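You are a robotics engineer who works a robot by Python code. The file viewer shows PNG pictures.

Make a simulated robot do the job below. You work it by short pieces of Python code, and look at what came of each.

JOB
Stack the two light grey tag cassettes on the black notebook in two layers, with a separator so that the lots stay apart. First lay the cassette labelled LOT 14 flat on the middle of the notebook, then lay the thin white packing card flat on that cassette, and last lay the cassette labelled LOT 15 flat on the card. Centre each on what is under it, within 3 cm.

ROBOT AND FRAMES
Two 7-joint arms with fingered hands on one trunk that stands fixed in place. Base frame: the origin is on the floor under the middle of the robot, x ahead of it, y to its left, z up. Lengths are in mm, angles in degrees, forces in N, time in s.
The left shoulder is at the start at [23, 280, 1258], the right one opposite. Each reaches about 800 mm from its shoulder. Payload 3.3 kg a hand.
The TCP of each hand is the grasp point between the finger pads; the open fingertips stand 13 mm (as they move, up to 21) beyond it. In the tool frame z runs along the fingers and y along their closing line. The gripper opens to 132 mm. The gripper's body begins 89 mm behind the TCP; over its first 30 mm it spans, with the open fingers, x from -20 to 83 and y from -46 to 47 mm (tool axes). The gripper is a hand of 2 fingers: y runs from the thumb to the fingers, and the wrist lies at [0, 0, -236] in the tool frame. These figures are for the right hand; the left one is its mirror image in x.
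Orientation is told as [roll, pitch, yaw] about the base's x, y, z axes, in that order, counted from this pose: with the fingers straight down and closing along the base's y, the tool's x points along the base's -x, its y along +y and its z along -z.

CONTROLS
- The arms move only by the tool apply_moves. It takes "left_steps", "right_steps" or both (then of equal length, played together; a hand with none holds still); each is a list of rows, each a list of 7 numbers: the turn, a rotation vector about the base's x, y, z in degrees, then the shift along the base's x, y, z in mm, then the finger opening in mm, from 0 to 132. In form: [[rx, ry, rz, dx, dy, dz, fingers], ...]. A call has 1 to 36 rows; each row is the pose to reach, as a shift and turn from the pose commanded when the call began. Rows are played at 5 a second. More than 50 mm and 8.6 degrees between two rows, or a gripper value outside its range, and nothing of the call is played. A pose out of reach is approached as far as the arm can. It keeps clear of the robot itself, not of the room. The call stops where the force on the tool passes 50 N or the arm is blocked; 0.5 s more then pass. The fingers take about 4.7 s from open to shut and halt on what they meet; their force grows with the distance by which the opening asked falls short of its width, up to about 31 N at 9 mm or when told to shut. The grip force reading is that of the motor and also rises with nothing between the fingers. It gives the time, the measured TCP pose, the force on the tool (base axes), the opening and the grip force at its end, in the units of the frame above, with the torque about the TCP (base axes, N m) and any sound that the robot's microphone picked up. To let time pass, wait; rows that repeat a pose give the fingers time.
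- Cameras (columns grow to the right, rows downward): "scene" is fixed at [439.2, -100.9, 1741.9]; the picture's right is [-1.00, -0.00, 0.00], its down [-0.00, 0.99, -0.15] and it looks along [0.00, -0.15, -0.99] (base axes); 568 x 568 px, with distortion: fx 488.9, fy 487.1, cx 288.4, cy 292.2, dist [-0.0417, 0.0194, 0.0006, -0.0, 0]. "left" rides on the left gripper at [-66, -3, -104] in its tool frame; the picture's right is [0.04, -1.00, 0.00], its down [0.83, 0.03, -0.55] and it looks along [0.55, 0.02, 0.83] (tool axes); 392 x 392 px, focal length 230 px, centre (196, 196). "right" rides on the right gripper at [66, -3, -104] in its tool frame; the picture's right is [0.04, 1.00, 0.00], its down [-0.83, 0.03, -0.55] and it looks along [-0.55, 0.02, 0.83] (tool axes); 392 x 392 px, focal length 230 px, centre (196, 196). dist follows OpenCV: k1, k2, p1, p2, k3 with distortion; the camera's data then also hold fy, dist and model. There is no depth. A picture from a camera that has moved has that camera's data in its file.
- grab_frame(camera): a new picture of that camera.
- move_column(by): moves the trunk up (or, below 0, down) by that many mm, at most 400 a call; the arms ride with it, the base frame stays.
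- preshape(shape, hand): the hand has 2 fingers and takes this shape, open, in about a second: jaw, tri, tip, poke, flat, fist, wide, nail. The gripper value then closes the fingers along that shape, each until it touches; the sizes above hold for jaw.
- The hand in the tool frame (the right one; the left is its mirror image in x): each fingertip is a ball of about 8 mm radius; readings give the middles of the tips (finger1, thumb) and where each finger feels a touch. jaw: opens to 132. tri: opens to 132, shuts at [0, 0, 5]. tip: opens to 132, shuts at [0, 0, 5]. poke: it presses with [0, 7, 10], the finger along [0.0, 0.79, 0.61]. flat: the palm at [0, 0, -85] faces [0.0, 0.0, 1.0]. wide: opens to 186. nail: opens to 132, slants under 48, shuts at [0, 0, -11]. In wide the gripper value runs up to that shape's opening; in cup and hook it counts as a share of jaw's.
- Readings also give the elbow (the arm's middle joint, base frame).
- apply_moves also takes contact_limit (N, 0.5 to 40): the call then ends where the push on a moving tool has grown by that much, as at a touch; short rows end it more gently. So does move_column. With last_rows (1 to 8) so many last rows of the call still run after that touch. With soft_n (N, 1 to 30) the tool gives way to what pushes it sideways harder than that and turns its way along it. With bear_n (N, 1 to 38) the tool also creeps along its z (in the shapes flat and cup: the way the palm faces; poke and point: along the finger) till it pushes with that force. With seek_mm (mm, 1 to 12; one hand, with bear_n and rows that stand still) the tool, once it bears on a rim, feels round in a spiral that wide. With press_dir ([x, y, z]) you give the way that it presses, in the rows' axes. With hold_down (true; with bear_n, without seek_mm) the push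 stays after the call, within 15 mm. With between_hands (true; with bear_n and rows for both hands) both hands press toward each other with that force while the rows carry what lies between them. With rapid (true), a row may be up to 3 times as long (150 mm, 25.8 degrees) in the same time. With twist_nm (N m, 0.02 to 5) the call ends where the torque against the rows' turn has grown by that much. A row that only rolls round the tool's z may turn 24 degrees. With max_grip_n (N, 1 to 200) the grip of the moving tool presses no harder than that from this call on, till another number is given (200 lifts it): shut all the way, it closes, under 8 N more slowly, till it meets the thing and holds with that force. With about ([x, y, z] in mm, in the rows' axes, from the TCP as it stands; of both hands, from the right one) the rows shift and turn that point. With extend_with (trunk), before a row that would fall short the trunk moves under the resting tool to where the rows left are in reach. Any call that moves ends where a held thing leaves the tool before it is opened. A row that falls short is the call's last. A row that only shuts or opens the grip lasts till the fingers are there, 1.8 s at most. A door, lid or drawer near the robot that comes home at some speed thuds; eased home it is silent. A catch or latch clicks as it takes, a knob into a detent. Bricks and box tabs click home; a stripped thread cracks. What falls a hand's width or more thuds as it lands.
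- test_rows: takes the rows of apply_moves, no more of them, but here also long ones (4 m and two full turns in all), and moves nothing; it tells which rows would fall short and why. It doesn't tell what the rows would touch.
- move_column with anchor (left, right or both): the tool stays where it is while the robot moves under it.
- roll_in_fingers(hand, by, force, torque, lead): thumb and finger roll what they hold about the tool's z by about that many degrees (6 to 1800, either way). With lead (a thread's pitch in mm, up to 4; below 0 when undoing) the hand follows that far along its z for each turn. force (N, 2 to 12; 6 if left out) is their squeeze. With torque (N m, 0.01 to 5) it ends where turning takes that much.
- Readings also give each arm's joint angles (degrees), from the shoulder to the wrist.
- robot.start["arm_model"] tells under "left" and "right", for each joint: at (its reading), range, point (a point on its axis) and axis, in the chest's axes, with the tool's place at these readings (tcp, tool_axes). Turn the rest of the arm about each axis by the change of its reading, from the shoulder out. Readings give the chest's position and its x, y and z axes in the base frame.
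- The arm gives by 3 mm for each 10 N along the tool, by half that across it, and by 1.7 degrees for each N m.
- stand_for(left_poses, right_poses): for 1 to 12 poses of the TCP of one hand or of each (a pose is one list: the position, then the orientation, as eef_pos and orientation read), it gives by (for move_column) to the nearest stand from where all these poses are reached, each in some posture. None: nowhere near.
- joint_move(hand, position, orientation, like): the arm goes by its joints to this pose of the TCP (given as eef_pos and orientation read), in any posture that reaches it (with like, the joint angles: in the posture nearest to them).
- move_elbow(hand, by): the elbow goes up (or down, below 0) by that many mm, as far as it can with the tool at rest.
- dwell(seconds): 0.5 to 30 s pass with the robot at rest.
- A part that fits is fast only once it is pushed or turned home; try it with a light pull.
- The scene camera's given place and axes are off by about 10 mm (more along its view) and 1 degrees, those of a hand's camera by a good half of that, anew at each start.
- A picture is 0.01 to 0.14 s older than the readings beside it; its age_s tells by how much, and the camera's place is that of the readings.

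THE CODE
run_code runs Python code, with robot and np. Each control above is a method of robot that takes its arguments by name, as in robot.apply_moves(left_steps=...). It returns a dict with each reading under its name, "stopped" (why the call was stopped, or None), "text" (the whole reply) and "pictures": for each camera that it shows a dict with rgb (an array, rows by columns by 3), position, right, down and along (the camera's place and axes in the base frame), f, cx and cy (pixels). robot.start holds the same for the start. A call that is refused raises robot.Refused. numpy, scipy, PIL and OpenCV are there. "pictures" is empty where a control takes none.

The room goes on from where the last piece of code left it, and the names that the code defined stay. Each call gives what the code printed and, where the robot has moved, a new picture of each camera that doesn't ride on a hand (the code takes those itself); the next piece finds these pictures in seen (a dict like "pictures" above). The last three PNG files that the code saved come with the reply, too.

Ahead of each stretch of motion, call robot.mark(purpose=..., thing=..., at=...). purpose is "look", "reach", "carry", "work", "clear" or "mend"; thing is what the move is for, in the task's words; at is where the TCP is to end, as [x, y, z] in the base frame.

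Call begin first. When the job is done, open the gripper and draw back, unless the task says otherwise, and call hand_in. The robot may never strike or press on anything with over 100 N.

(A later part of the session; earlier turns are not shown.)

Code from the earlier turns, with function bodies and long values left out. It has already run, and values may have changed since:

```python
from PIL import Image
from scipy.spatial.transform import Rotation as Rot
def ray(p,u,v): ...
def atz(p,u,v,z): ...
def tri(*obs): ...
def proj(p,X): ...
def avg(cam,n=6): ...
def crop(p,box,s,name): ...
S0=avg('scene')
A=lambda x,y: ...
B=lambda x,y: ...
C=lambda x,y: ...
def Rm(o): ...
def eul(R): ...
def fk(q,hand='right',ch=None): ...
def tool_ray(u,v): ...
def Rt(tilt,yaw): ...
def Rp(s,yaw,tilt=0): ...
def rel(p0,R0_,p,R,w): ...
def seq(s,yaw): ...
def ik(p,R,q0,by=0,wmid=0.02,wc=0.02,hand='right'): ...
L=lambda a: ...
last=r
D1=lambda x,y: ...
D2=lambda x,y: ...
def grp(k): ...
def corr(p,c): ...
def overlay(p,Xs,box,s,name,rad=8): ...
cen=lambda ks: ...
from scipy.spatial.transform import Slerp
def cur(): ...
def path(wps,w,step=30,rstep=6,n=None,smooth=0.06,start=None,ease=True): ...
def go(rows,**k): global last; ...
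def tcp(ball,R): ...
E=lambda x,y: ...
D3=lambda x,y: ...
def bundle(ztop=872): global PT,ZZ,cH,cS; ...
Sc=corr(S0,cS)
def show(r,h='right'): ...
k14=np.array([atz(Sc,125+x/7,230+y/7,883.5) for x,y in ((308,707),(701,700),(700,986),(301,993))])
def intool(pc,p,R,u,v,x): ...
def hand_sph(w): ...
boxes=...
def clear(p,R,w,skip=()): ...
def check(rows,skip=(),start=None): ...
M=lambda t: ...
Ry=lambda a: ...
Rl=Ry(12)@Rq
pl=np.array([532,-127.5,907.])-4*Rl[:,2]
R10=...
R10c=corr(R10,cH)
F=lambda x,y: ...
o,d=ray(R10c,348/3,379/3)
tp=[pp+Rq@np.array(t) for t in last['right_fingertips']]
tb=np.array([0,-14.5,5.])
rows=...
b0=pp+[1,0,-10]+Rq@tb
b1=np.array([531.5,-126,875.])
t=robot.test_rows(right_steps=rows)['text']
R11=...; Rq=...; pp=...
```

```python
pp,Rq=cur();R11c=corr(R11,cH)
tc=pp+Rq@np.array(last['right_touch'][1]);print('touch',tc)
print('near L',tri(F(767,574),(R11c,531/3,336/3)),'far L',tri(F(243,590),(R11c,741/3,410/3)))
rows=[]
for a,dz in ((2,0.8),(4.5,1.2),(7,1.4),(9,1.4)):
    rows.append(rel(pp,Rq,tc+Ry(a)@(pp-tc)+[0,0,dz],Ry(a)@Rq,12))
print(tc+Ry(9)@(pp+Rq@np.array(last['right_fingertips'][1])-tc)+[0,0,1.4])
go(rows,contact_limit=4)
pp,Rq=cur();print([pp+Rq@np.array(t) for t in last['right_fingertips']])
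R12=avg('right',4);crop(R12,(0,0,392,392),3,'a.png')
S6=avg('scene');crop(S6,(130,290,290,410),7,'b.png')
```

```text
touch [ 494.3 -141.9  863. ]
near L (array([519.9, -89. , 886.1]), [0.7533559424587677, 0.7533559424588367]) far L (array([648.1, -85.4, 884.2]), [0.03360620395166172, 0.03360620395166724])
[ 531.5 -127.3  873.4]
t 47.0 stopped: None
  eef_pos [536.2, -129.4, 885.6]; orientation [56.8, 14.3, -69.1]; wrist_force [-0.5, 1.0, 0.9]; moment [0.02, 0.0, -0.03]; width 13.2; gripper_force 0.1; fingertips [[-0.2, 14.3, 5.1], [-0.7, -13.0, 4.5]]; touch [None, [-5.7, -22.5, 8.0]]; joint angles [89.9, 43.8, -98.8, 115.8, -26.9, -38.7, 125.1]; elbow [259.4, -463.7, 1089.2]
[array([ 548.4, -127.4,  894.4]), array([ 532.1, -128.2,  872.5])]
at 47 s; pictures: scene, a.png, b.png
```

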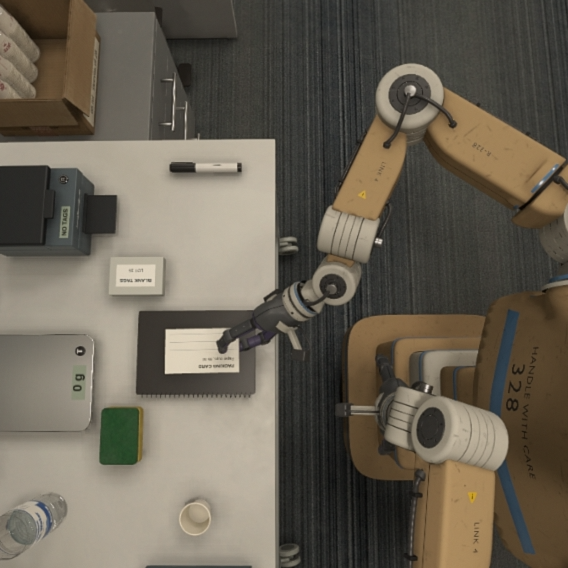

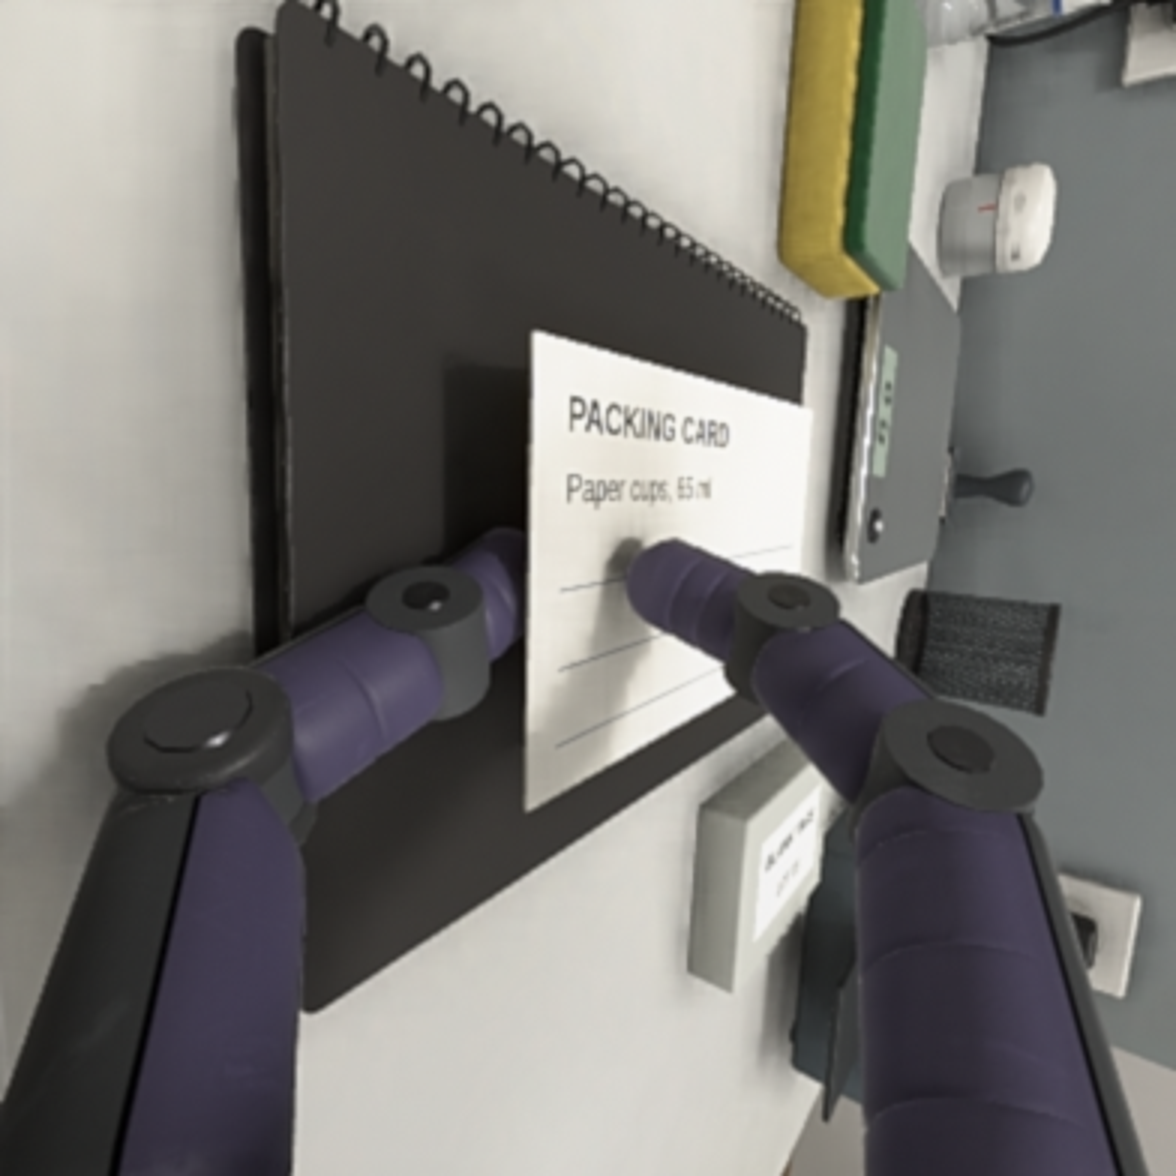

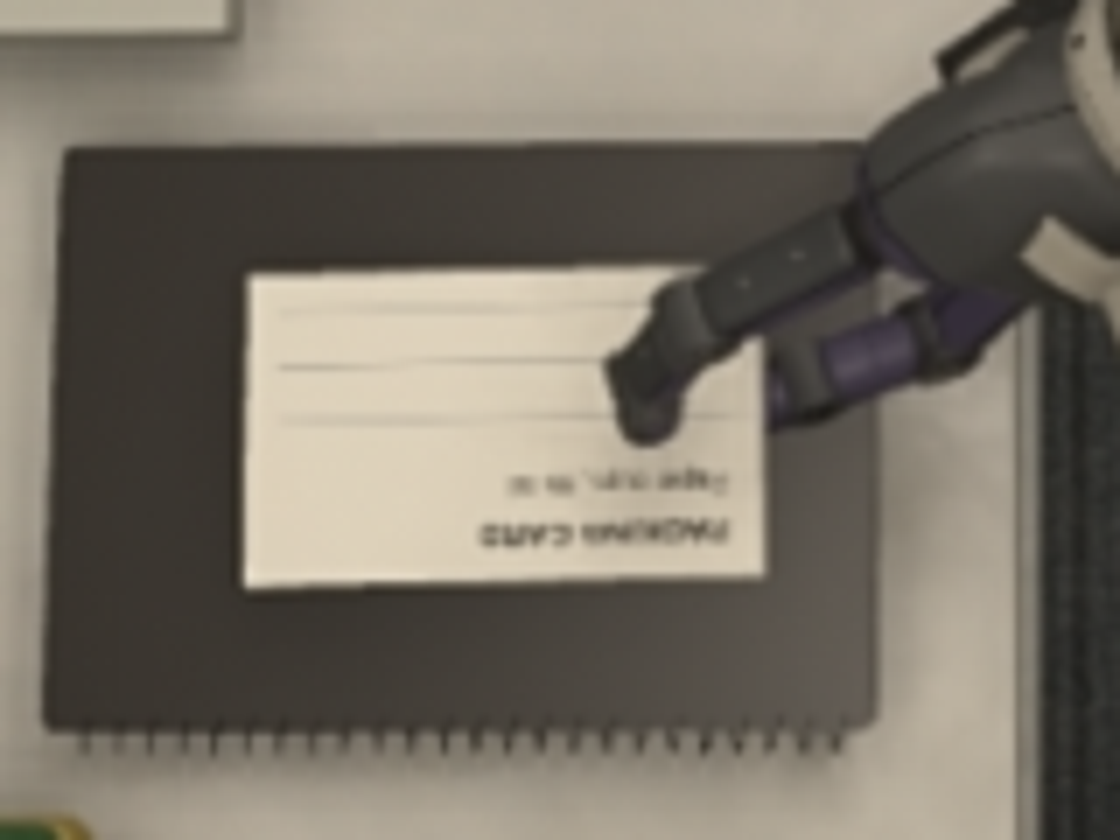

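```python
pp,Rq=cur();R12c=corr(R12,cH)
print('near L',tri(F(768,575),(R12c,531/3,329/3)),'far L',tri(F(243,590),(R12c,813/3,408/3)))
robot.mark(purpose='clear',thing='thin white packing card',at=L(pp+[-32,0,3]))
go([[0,0,0,-dx,0,dz,12] for dx,dz in ((2,0.7),(6,0.8),(12,0.8),(19,0.9),(26,1.5),(32,3))])
R13=avg('right',4);crop(R13,(0,0,392,392),2,'a.png')
S7=avg('scene');crop(S7,(130,290,290,410),7,'b.png')
```

```text
near L (array([520. , -89.5, 884.7]), [0.018722713876495708, 0.01872271387642531]) far L (array([648.1, -85.9, 884.5]), [0.3981564948445692, 0.398156494844607])
t 48.4 stopped: None
  eef_pos [505.1, -132.0, 890.8]; orientation [57.0, 14.3, -69.2]; wrist_force [-0.1, 0.0, 0.1]; moment [-0.02, -0.01, -0.01]; width 14.0; gripper_force 0.0; fingertips [[-0.2, 14.3, 5.1], [-0.8, -13.6, 3.7]]; joint angles [90.0, 46.3, -98.2, 123.8, -29.7, -43.7, 128.5]; elbow [254.1, -471.8, 1087.9]
at 48 s; pictures: scene, a.png, b.png
```

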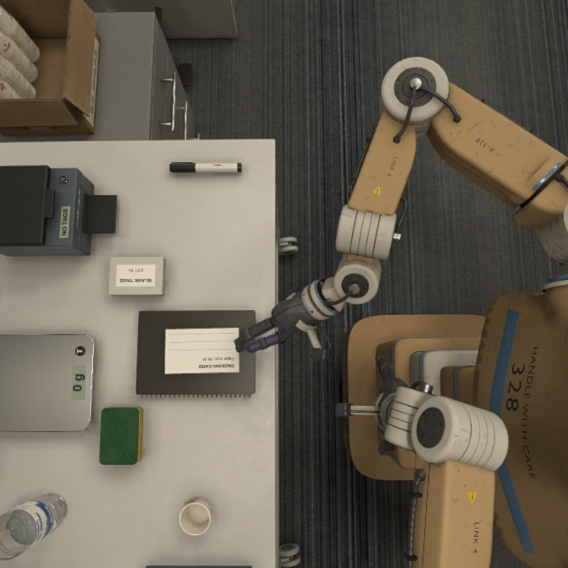

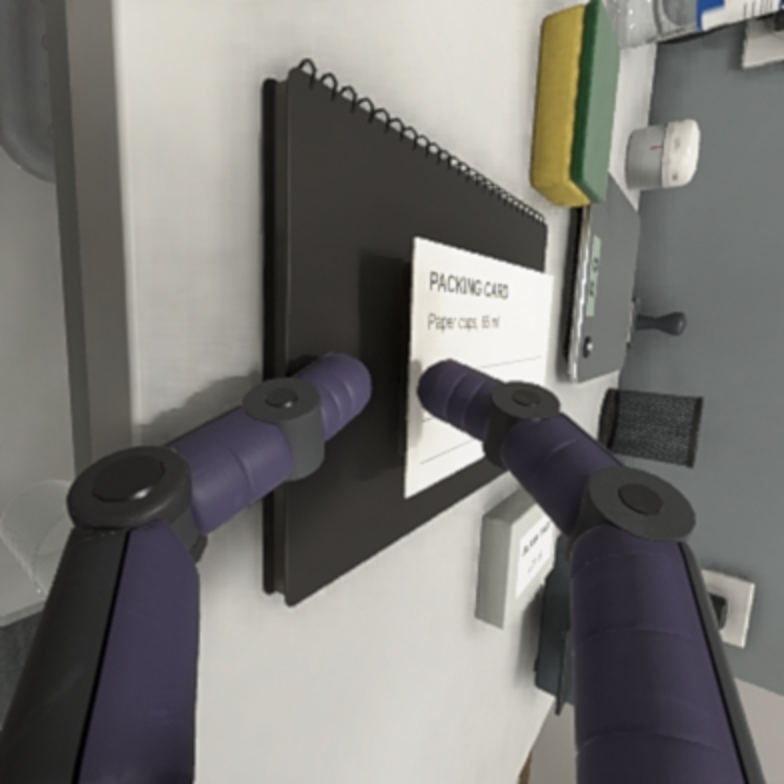

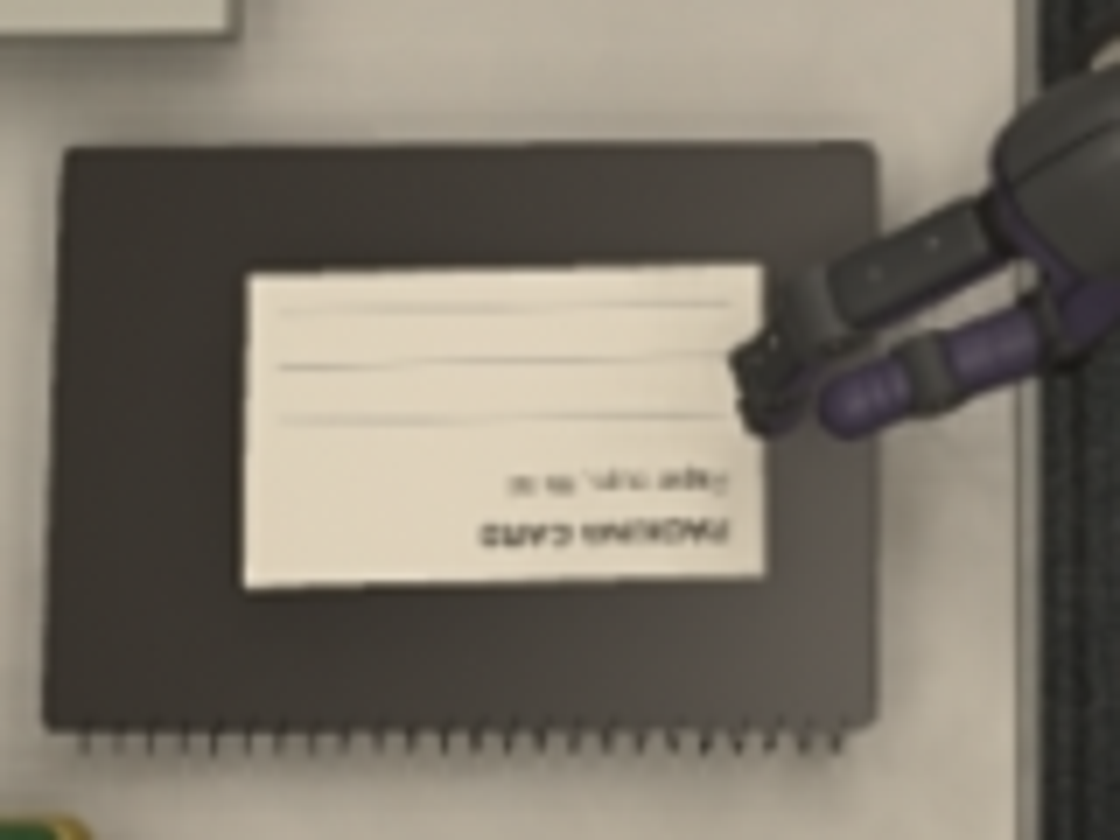

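```python
kc=np.array([atz(*F(x,y),884.5) for x,y in ((247,271),(243,590),(768,575),(763,262))]);print(kc,kc.mean(0),k14.mean(0))
boxes['card']=([520,-165,883.5],[649,-86,884.5])
c15=cen(['15la','15lb','15lc','15ld']);print(c15)
R15=Rt(42,0.8);g15=tcp([708.8,-259.6,862],R15)
pp,Rq=cur()
sl=Slerp([0,1],Rot.from_matrix([Rq,R15]));M=lambda t:sl(t).as_matrix()
rows=path([(pp+[-3,-22,42],M(0.1)),([575,-228,945],M(0.62)),(g15+[-28,0,52],R15),(g15+[-5,0,28],R15)],lambda u:min(84,14+100*u),n=19,smooth=0.05)
check(rows)
t=robot.test_rows(right_steps=rows+[rel(pp,Rq,g15,R15,84)])['text']
if 'every row' in t:
    robot.mark(purpose='reach',thing='cassette labelled LOT 15',at=L(g15))
    go(rows)
    R14_=avg('right',4);crop(R14_,(0,0,392,392),3,'a.png')
else: print(t)
```

```text
[[ 649.8 -163.5  884.5]
 [ 648.   -85.5  884.5]
 [ 520.   -89.5  884.5]
 [ 522.4 -166.   884.5]] [ 585.1 -126.1  884.5] [ 594.5 -125.6  883.5]
[ 709.8 -259.7  871.1]
[ 504.6 -137.8  901.3] [('card', (12.5, 0)), ('nb', (12.7, 0))]
[ 504.5 -145.3  914.3] [('card', (16.5, 0)), ('nb', (24.1, 0))]
[ 506.2 -153.7  926.1] [('card', (22.0, 0)), ('nb', (34.1, 0))]
[ 511.2 -162.3  932.9] [('card', (23.3, 0)), ('nb', (39.0, 0))]
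[ 518.9 -171.   935.5] [('card', (23.5, 0)), ('nb', (39.8, 0))]
[ 528.  -180.2  937.1] [('card', (29.0, 0)), ('nb', (39.8, 0))]
[ 537.6 -190.   938.7] [('card', (40.0, 0)), ('nb', (40.5, 0))]
[ 547.6 -200.2  940.4] [('nb', (45.6, 0)), ('card', (53.7, 0))]
[ 557.9 -210.6  942.1] [('nb', (55.0, 0)), ('table', (56.1, 0))]
[ 568.8 -220.7  943.3] [('table', (58.2, 0)), ('nb', (67.1, 0))]
[ 583.  -229.3  942.2] [('table', (58.7, 0)), ('card', (69.7, 15))]
[ 600.9 -235.9  938.1] [('table', (57.1, 0)), ('card', (63.8, 15))]
[ 619.3 -241.7  933.2] [('c15', (53.8, 0)), ('table', (55.9, 0))]
[ 636.7 -247.1  928.6] [('c15', (40.9, 0)), ('card', (51.1, 15))]
[ 652.8 -251.9  924. ] [('c15', (34.5, 0)), ('card', (47.8, 15))]
[ 667.5 -255.8  918.5] [('c15', (32.6, 0)), ('nb', (46.0, 15))]
[ 680.7 -258.2  910.6] [('c15', (27.8, 0)), ('nb', (36.7, 15))]
[ 691.9 -259.2  901.5] [('c15', (20.7, 0)), ('nb', (27.2, 15))]
[ 700.5 -259.6  893.7] [('c15', (14.8, 15)), ('nb', (19.5, 15))]
every row is in reach
right fingertips at the last pose, as now bent (base frame): [[703.0, -243.0, 888.0], [703.0, -271.0, 889.0]]
t 52.8 stopped: None
  eef_pos [703.2, -257.4, 891.4]; orientation [-0.2, -42.4, 1.0]; wrist_force [-0.2, 0.7, -0.2]; moment [0.04, 0.0, 0.02]; width 80.9; gripper_force 0.0; fingertips [[0.2, 49.4, 4.6], [-0.2, -49.5, 4.8]]; joint angles [105.4, 17.5, -116.9, 54.7, -44.5, -5.0, 41.6]; elbow [314.2, -342.1, 1153.6]
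at 53 s; pictures: scene, a.png
```

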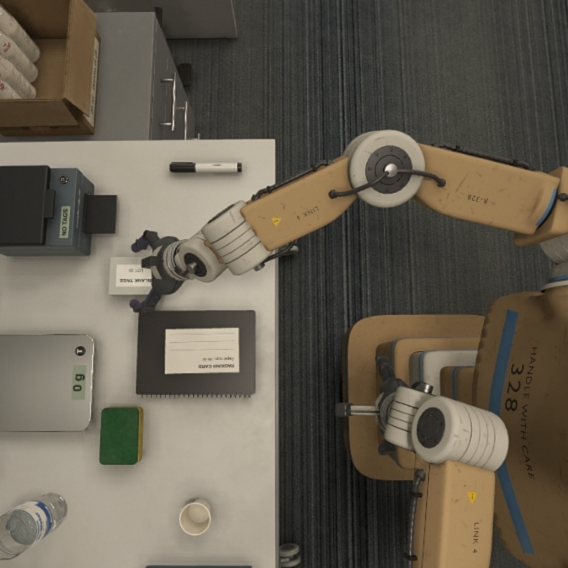

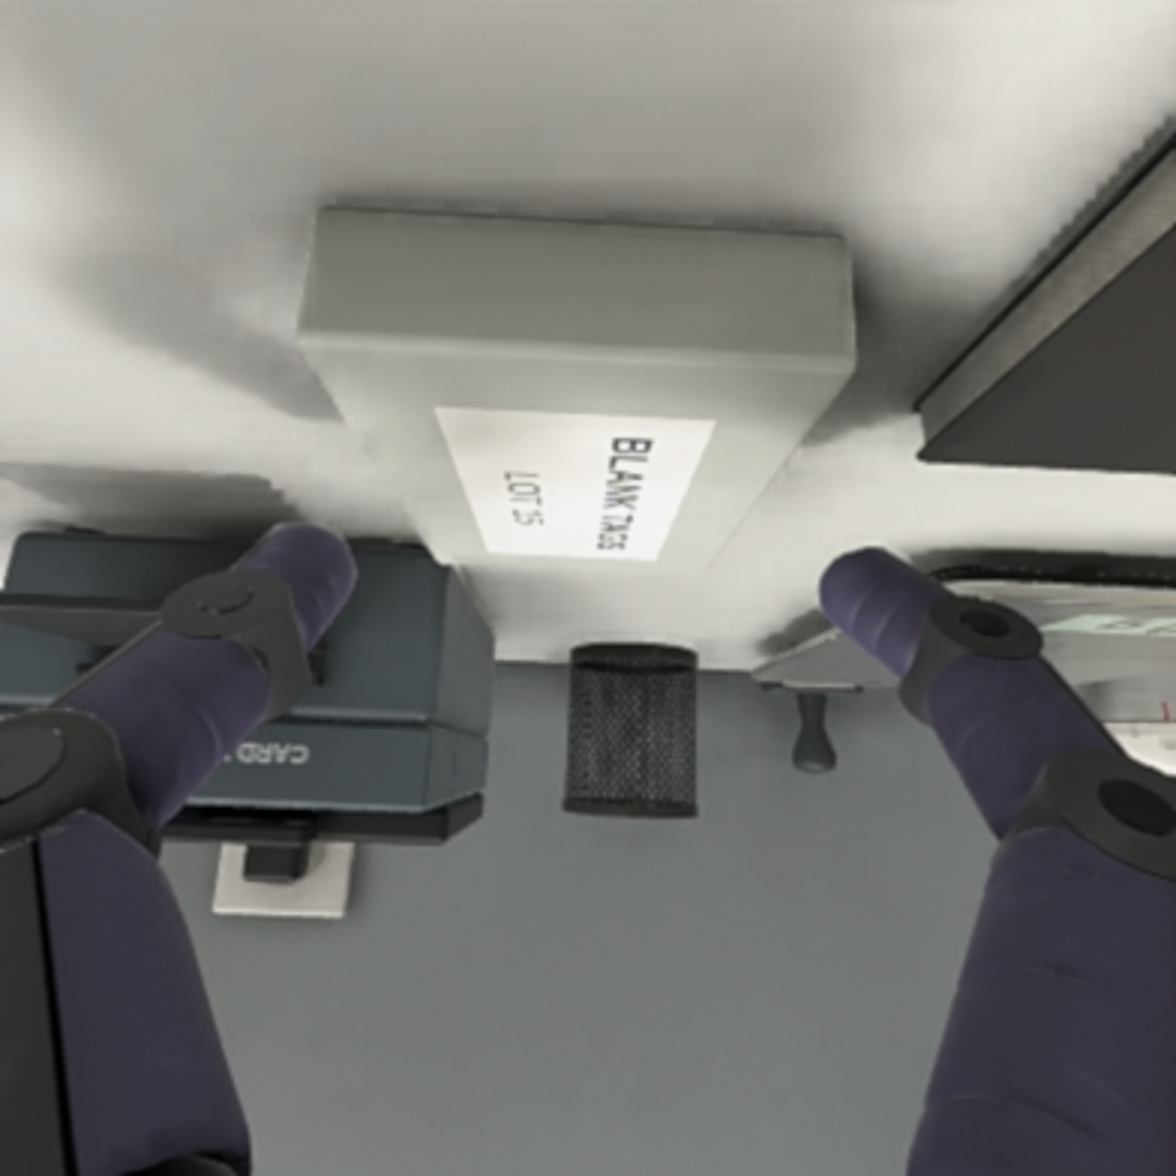

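```python
Rc=corr(R14_,cH)
lab=np.array([atz(Rc,u/3,v/3,871) for u,v in ((435,406),(717,420),(657,561),(487,552))]);print(lab,lab.mean(0),g15)
r=go(path([(g15+[0,0,0.5],R15)],84,n=5),contact_limit=4)
if r['stopped'] is None:
    r=go([[0,0,0,0,0,0,50]],max_grip_n=14)
R15_=avg('right',3);crop(R15_,(0,0,392,392),2,'a.png')
S8=avg('scene');crop(S8,(90,215,220,325),8,'b.png')
```

```text
[[ 679.2 -281.6  871. ]
 [ 678.5 -240.7  871. ]
 [ 751.8 -239.8  871. ]
 [ 751.8 -281.9  871. ]] [ 715.3 -261.   871. ] [ 705.5 -259.6  865.7]
t 55.0 stopped: None
  eef_pos [702.4, -259.7, 866.9]; orientation [-0.2, -41.8, 0.8]; wrist_force [-0.4, -0.4, -0.4]; moment [-0.01, -0.03, 0.03]; width 80.9; gripper_force 0.0; fingertips [[0.2, 49.4, 4.6], [-0.2, -49.5, 4.8]]; joint angles [102.4, 17.4, -117.2, 53.2, -42.4, -5.6, 40.6]; elbow [316.6, -345.1, 1139.0]
t 56.0 stopped: None
  eef_pos [702.4, -259.8, 867.0]; orientation [-0.2, -41.8, 0.8]; wrist_force [-1.2, 0.1, 0.2]; mean force [-0.05, 0.15, 0.06]; moment [-0.01, 0.0, -0.02]; width 64.0; gripper_force 14.0; fingertips [[-0.1, 38.0, 5.1], [0.4, -41.3, 4.6]]; touch [[-0.4, 32.6, 5.2], [0.0, -36.3, 5.1]]; joint angles [102.4, 17.3, -117.2, 53.2, -42.4, -5.5, 40.6]; elbow [313.7, -344.7, 1140.1]
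at 56 s; pictures: scene, a.png, b.png
```

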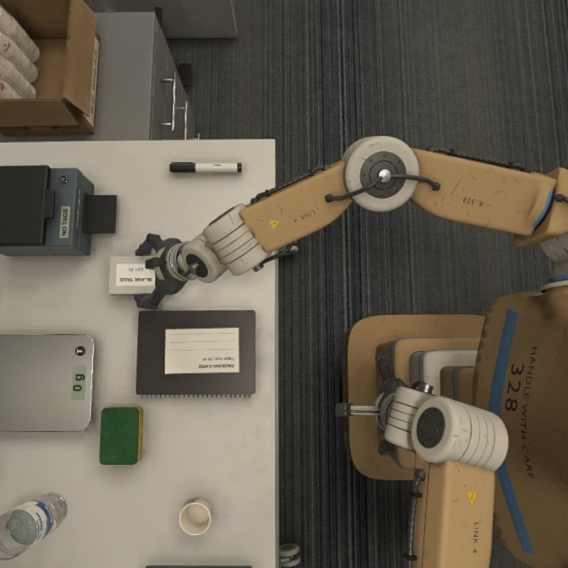

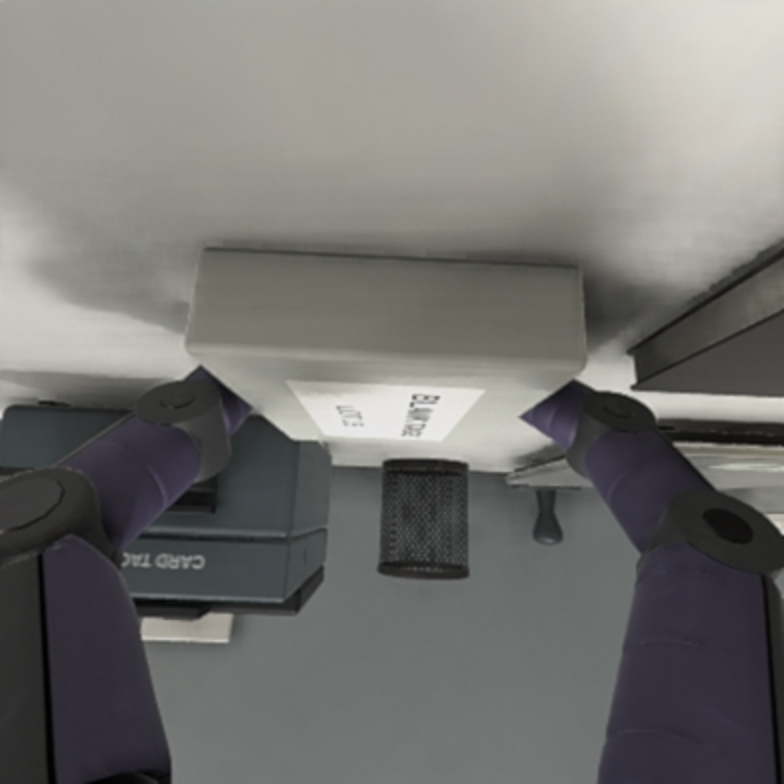

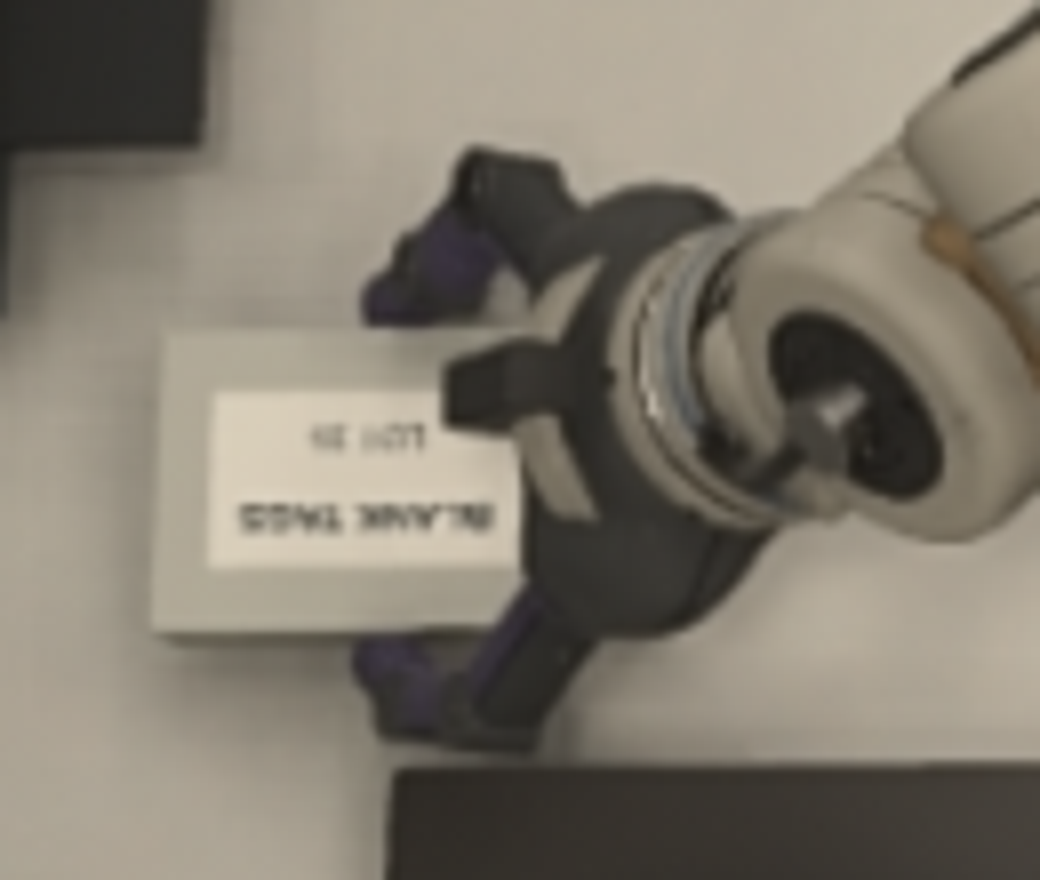

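```python
pg,Rg=cur()
Rput=Rot.from_euler('z',0.5,degrees=True).as_matrix()@Rg
put15=pg+np.array([589-709.3,-126+260.7,34.3]);print(put15)
rows=path([(pg+[-8,0,66],Rg),(put15+[2,-3,38],Rput),(put15+[0,0,12],Rput)],50,n=14,smooth=0.06)
check([r[:6]+[66] for r in rows],skip=('c15',))
if 'every row' in robot.test_rows(right_steps=rows)['text']:
    robot.mark(purpose='carry',thing='cassette labelled LOT 15',at=L(put15))
    go(rows)
    R16=avg('right',3);crop(R16,(0,0,392,392),3,'a.png')
    S9=avg('scene');crop(S9,(130,290,290,410),7,'b.png')
```

```text
[ 582.1 -125.1  901.3]
[ 701.2 -259.8  876.8] [('nb', (12.6, 15)), ('table', (14.0, 15))]
[ 699.5 -259.8  890.7] [('nb', (21.5, 15)), ('table', (27.9, 15))]
[ 697.2 -259.5  907.8] [('nb', (35.8, 15)), ('table', (44.9, 15))]
[ 692.8 -256.6  924.2] [('nb', (50.3, 15)), ('printer', (58.5, 0))]
[ 682.5 -245.5  932.6] [('nb', (56.7, 15)), ('card', (60.0, 16))]
[ 667.8 -228.1  934.5] [('card', (46.3, 15)), ('c14', (51.3, 15))]
[ 652.2 -209.4  935.4] [('card', (38.5, 15)), ('c14', (41.0, 15))]
[ 636.5 -190.6  936.3] [('card', (39.0, 15)), ('c14', (40.0, 15))]
[ 621.2 -172.4  937.2] [('card', (39.8, 15)), ('c14', (40.8, 15))]
[ 606.9 -155.3  937.9] [('card', (40.6, 15)), ('c14', (41.6, 15))]
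[ 594.7 -140.7  937.3] [('card', (39.9, 15)), ('c14', (40.9, 15))]
[ 586.9 -131.2  931.6] [('card', (34.3, 15)), ('c14', (35.3, 15))]
[ 583.5 -127.   921.9] [('card', (24.5, 15)), ('c14', (25.8, 15))]
[ 582.1 -125.1  913.3] [('card', (16.1, 15)), ('c14', (17.8, 15))]
every row is in reach
right fingertips at the last pose, as now bent (base frame): [[585.0, -87.0, 909.0], [586.0, -167.0, 909.0]]
t 59.2 stopped: None
  eef_pos [582.2, -127.1, 913.7]; orientation [-0.1, -42.1, 1.2]; wrist_force [-0.7, -0.6, 0.0]; moment [-0.03, 0.01, -0.04]; width 63.9; gripper_force 14.2; fingertips [[-0.1, 38.0, 5.1], [0.4, -41.3, 4.6]]; touch [[0.4, 33.2, 4.7], [0.0, -37.0, 4.2]]; joint angles [113.0, 11.5, -109.3, 89.4, -65.1, -21.6, 75.8]; elbow [306.9, -312.9, 1193.0]
at 59 s; pictures: scene, a.png, b.png
```

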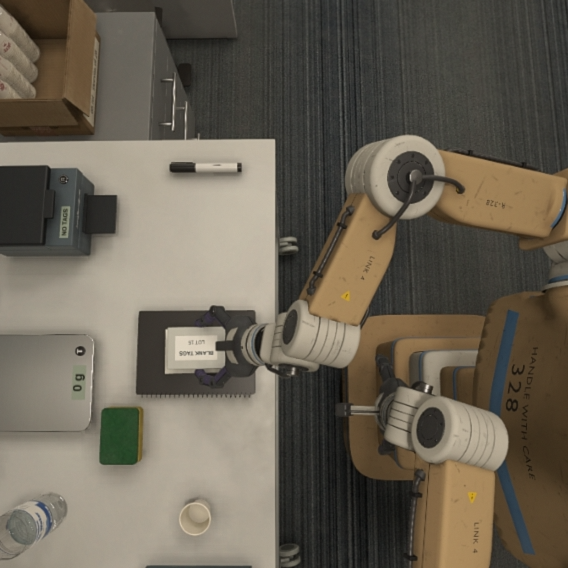

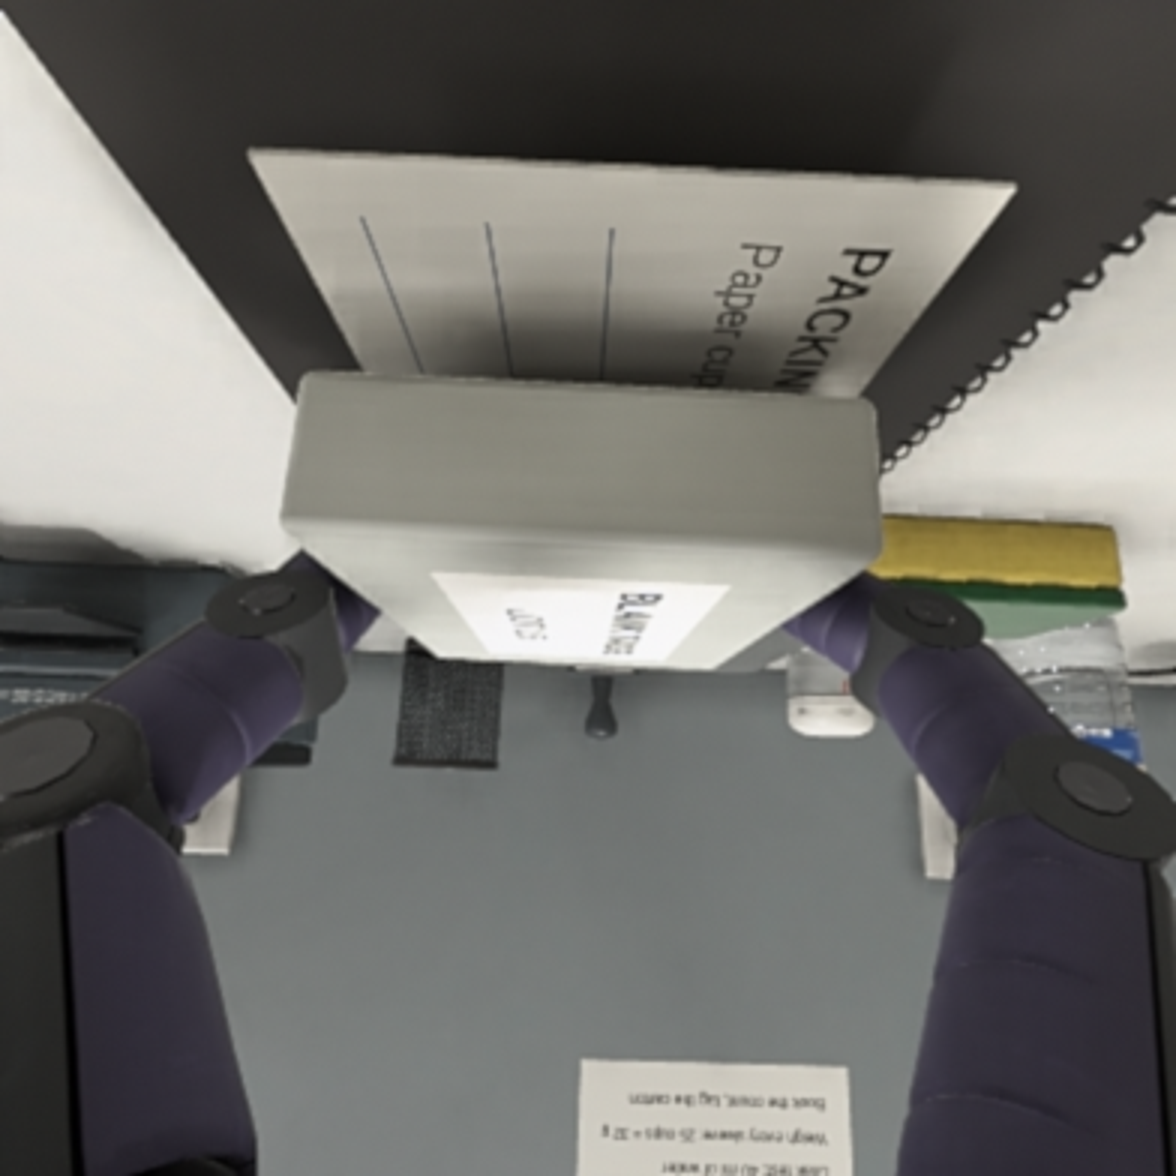

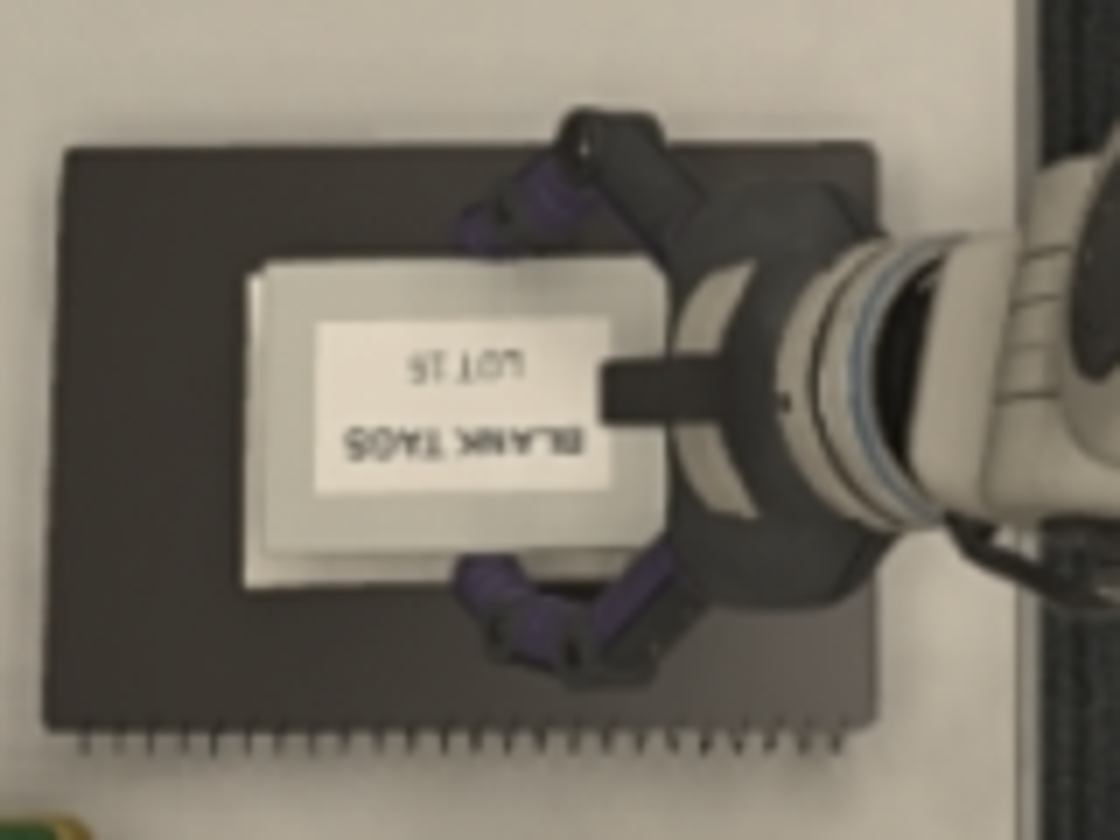

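```python
c=np.mean([atz(*F(x,y),917.5) for x,y in ((316,322),(612,316),(612,488),(314,494))],0);print(c)
dxy=np.clip(np.array([588.5,-126])-c[:2],-6,6)
r=go([[0,0,0,*L(dxy*min(1,i/2)),-dz,50] for i,dz in enumerate((3,6,9,11,13,15,17),1)],contact_limit=3)
R17=avg('right',3);crop(R17,(0,0,392,392),2,'a.png')
```

```text
[ 589.3 -129.7  917.5]
t 61.2 stopped: stopped in row 7 (right hand): the force on the tool changed by as much as was asked; the commanded pose now lies on the row's line, as far along as the tool got
  eef_pos [581.8, -120.2, 901.8]; orientation [-0.2, -42.1, 1.2]; wrist_force [0.2, 0.1, -0.5]; moment [-0.02, 0.01, -0.01]; width 63.9; gripper_force 14.2; fingertips [[-0.1, 38.0, 5.1], [0.4, -41.3, 4.6]]; touch [[1.0, 33.0, 5.2], [0.1, -37.8, 4.6]]; joint angles [112.5, 10.0, -111.2, 89.0, -63.5, -22.1, 77.0]; elbow [310.0, -304.3, 1192.3]
at 61 s; pictures: scene, a.png
```

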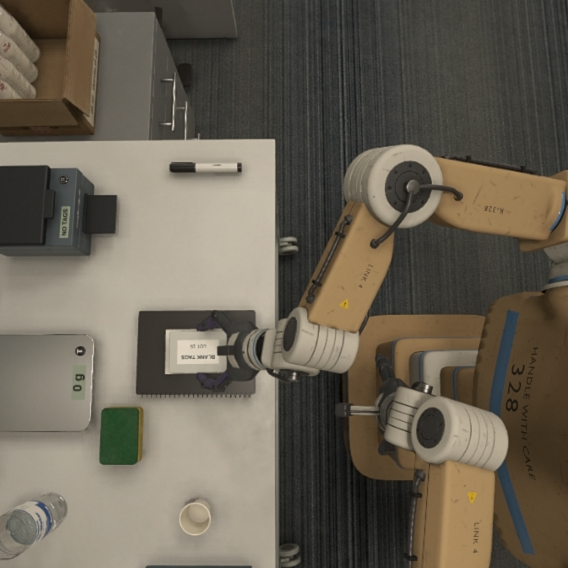

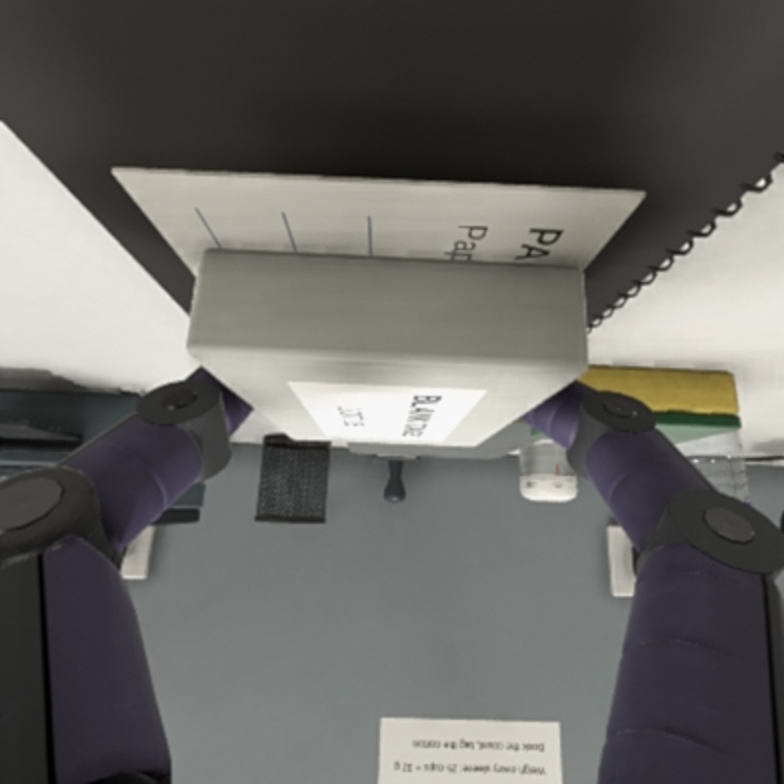

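```python
pp,Rq=cur()
end=np.array([490,-215,985.]);Re=Rt(40,14)
rows=[[0,0,0,0,0,0,86]]+path([(pp+[-8,0,42],Rq),(end,Re)],100,n=9,smooth=0.08)
t=robot.test_rows(right_steps=rows)['text'];print(t)
if 'every row' in t:
    robot.mark(purpose='clear',thing='cassette labelled LOT 15',at=L(end))
    go(rows)
    R18=avg('right',4);Image.fromarray(R18['rgb'][::-1,::-1]).resize((1176,1176),Image.BICUBIC).save('a.png')
    S10=avg('scene');crop(S10,(130,290,290,410),7,'b.png')
    Image.fromarray(np.hstack([S0['rgb'][:,:300],S10['rgb'][:,:300]])).resize((1200,1136),Image.BICUBIC).save('c.png')
```

```text
every row is in reach
right fingertips at the last pose, as now bent (base frame): [[484.0, -178.0, 981.0], [503.0, -256.0, 980.0]]
t 65.0 stopped: None
  eef_pos [490.2, -215.5, 985.4]; orientation [0.1, -39.6, 14.1]; wrist_force [-0.7, 0.2, -0.1]; moment [-0.01, 0.01, -0.01]; width 98.2; gripper_force 0.0; fingertips [[-0.5, 57.7, 5.3], [-0.3, -59.0, 4.8]]; joint angles [127.1, 40.7, -103.7, 120.8, -68.4, -10.2, 66.6]; elbow [233.1, -451.8, 1238.5]
at 65 s; pictures: scene, a.png, b.png, c.png
```

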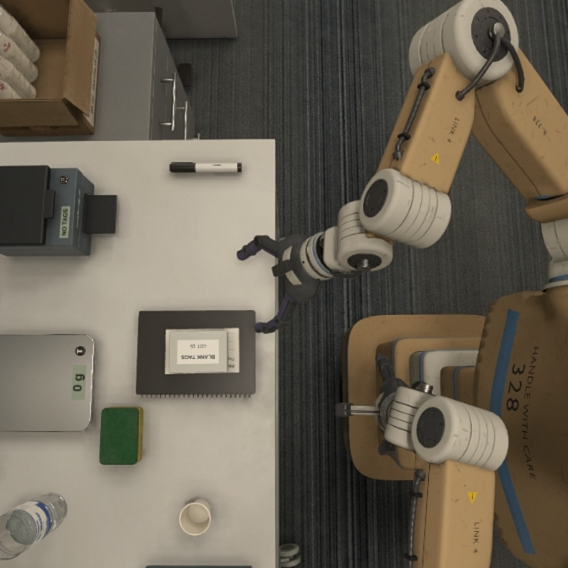

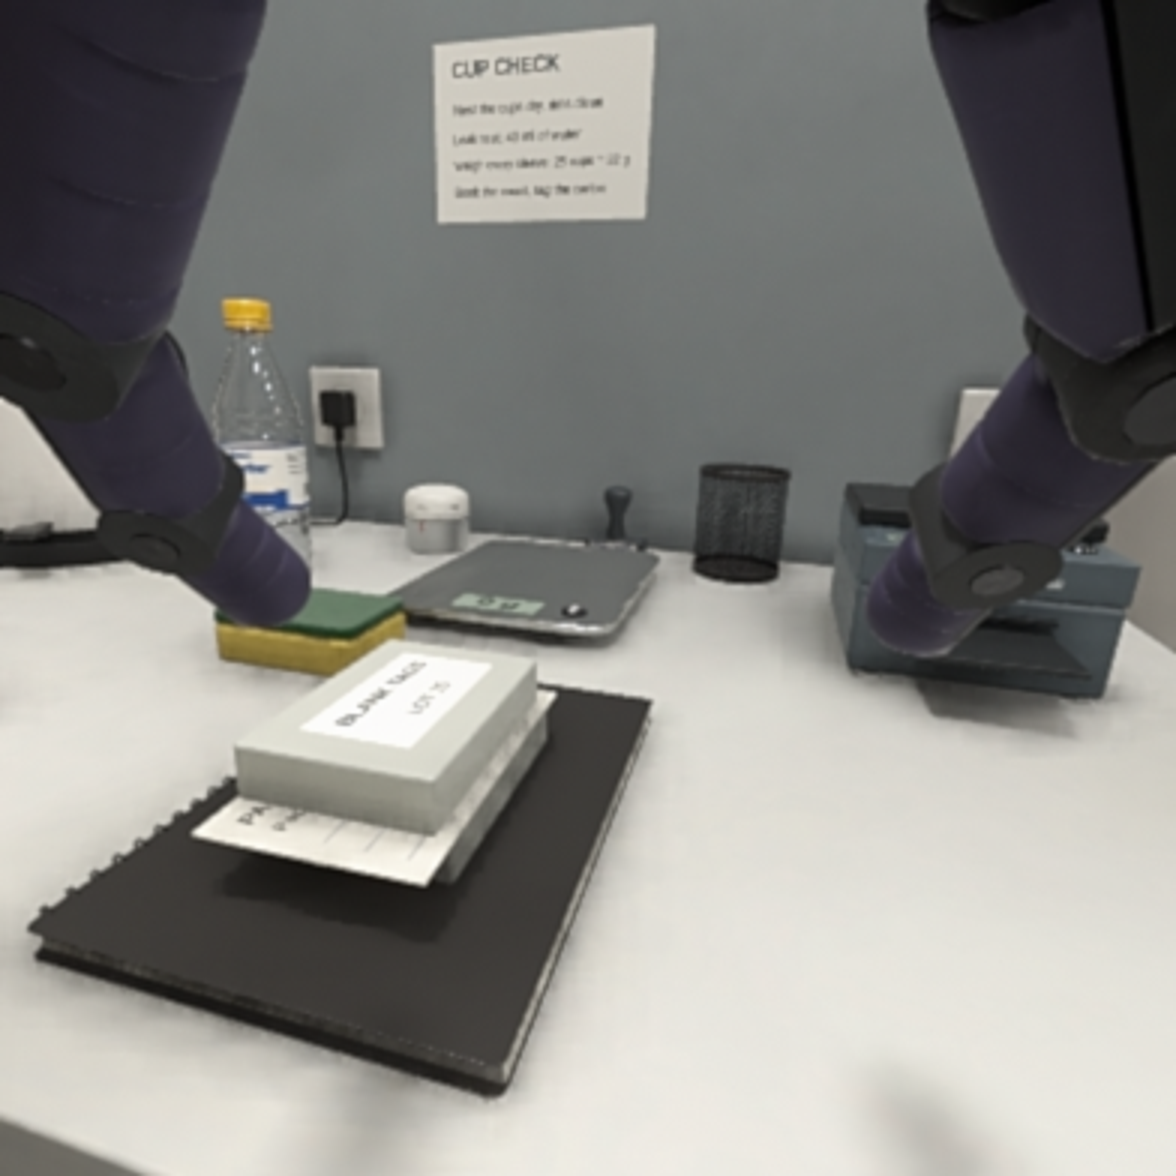

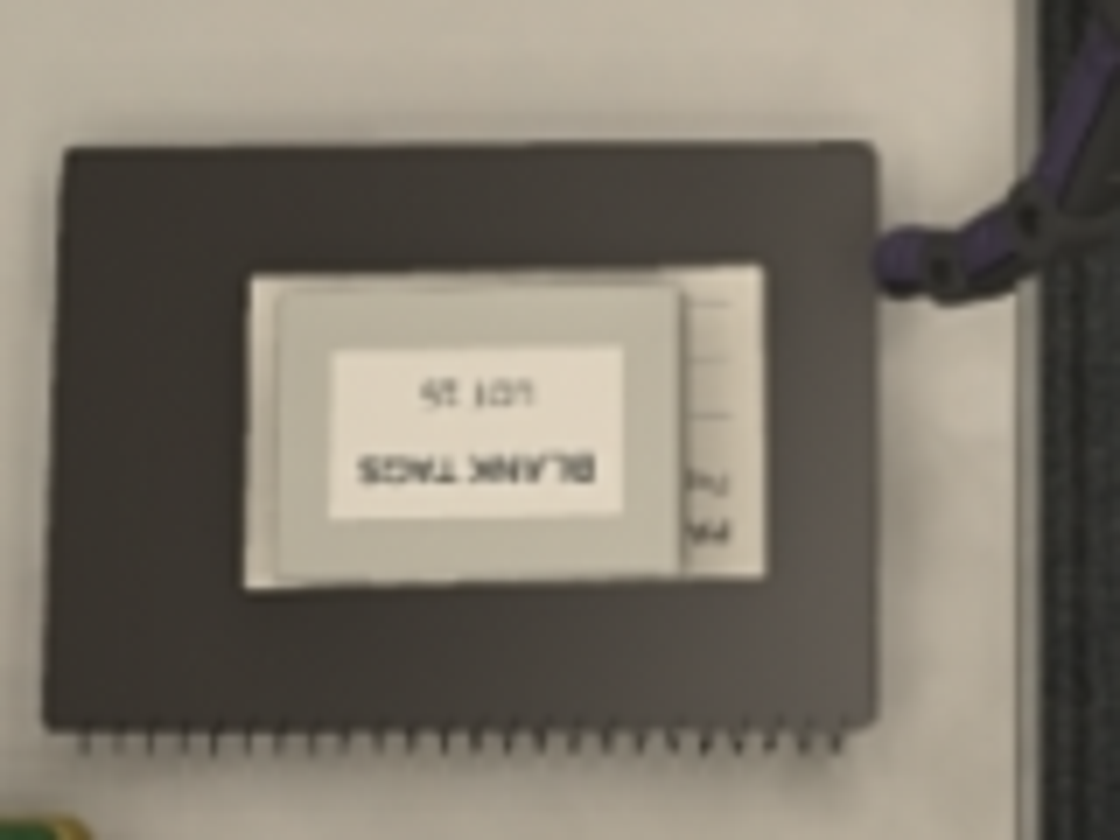

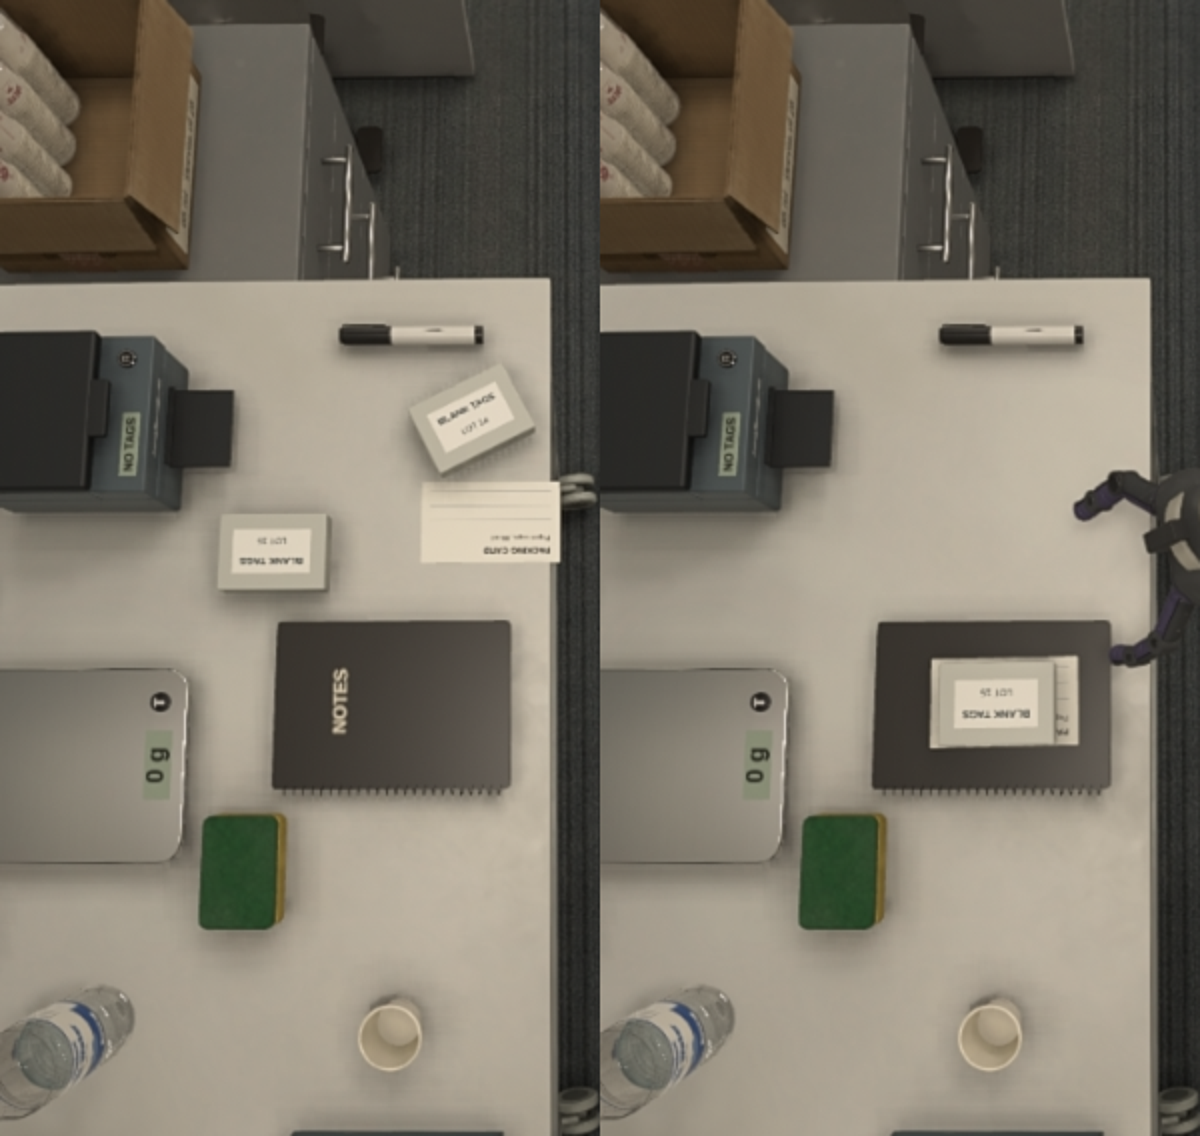

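```python
m=lambda ps,z:np.mean([atz(*F(x,y),z) for x,y in ps],0)
nb=m(((64,148),(877,141),(879,728),(42,732)),863)
cd=m(((249,272),(243,590),(768,575),(764,263)),884.5)
t15=m(((332,351),(624,345),(624,514),(328,520)),905)
print(nb,k14.mean(0),cd,t15)
print([round(float(np.linalg.norm((a-b)[:2])),1) for a,b in ((k14.mean(0),nb),(cd,k14.mean(0)),(t15,cd))])
```

```text
[ 598.9 -124.   863. ] [ 594.5 -125.6  883.5] [ 584.9 -126.   884.5] [ 588.2 -123.5  905. ]
[4.7, 9.6, 4.1]
at 65 s; pictures: none, as the robot has not moved
```

Request:
hand_in()

```text
Handed in.
```

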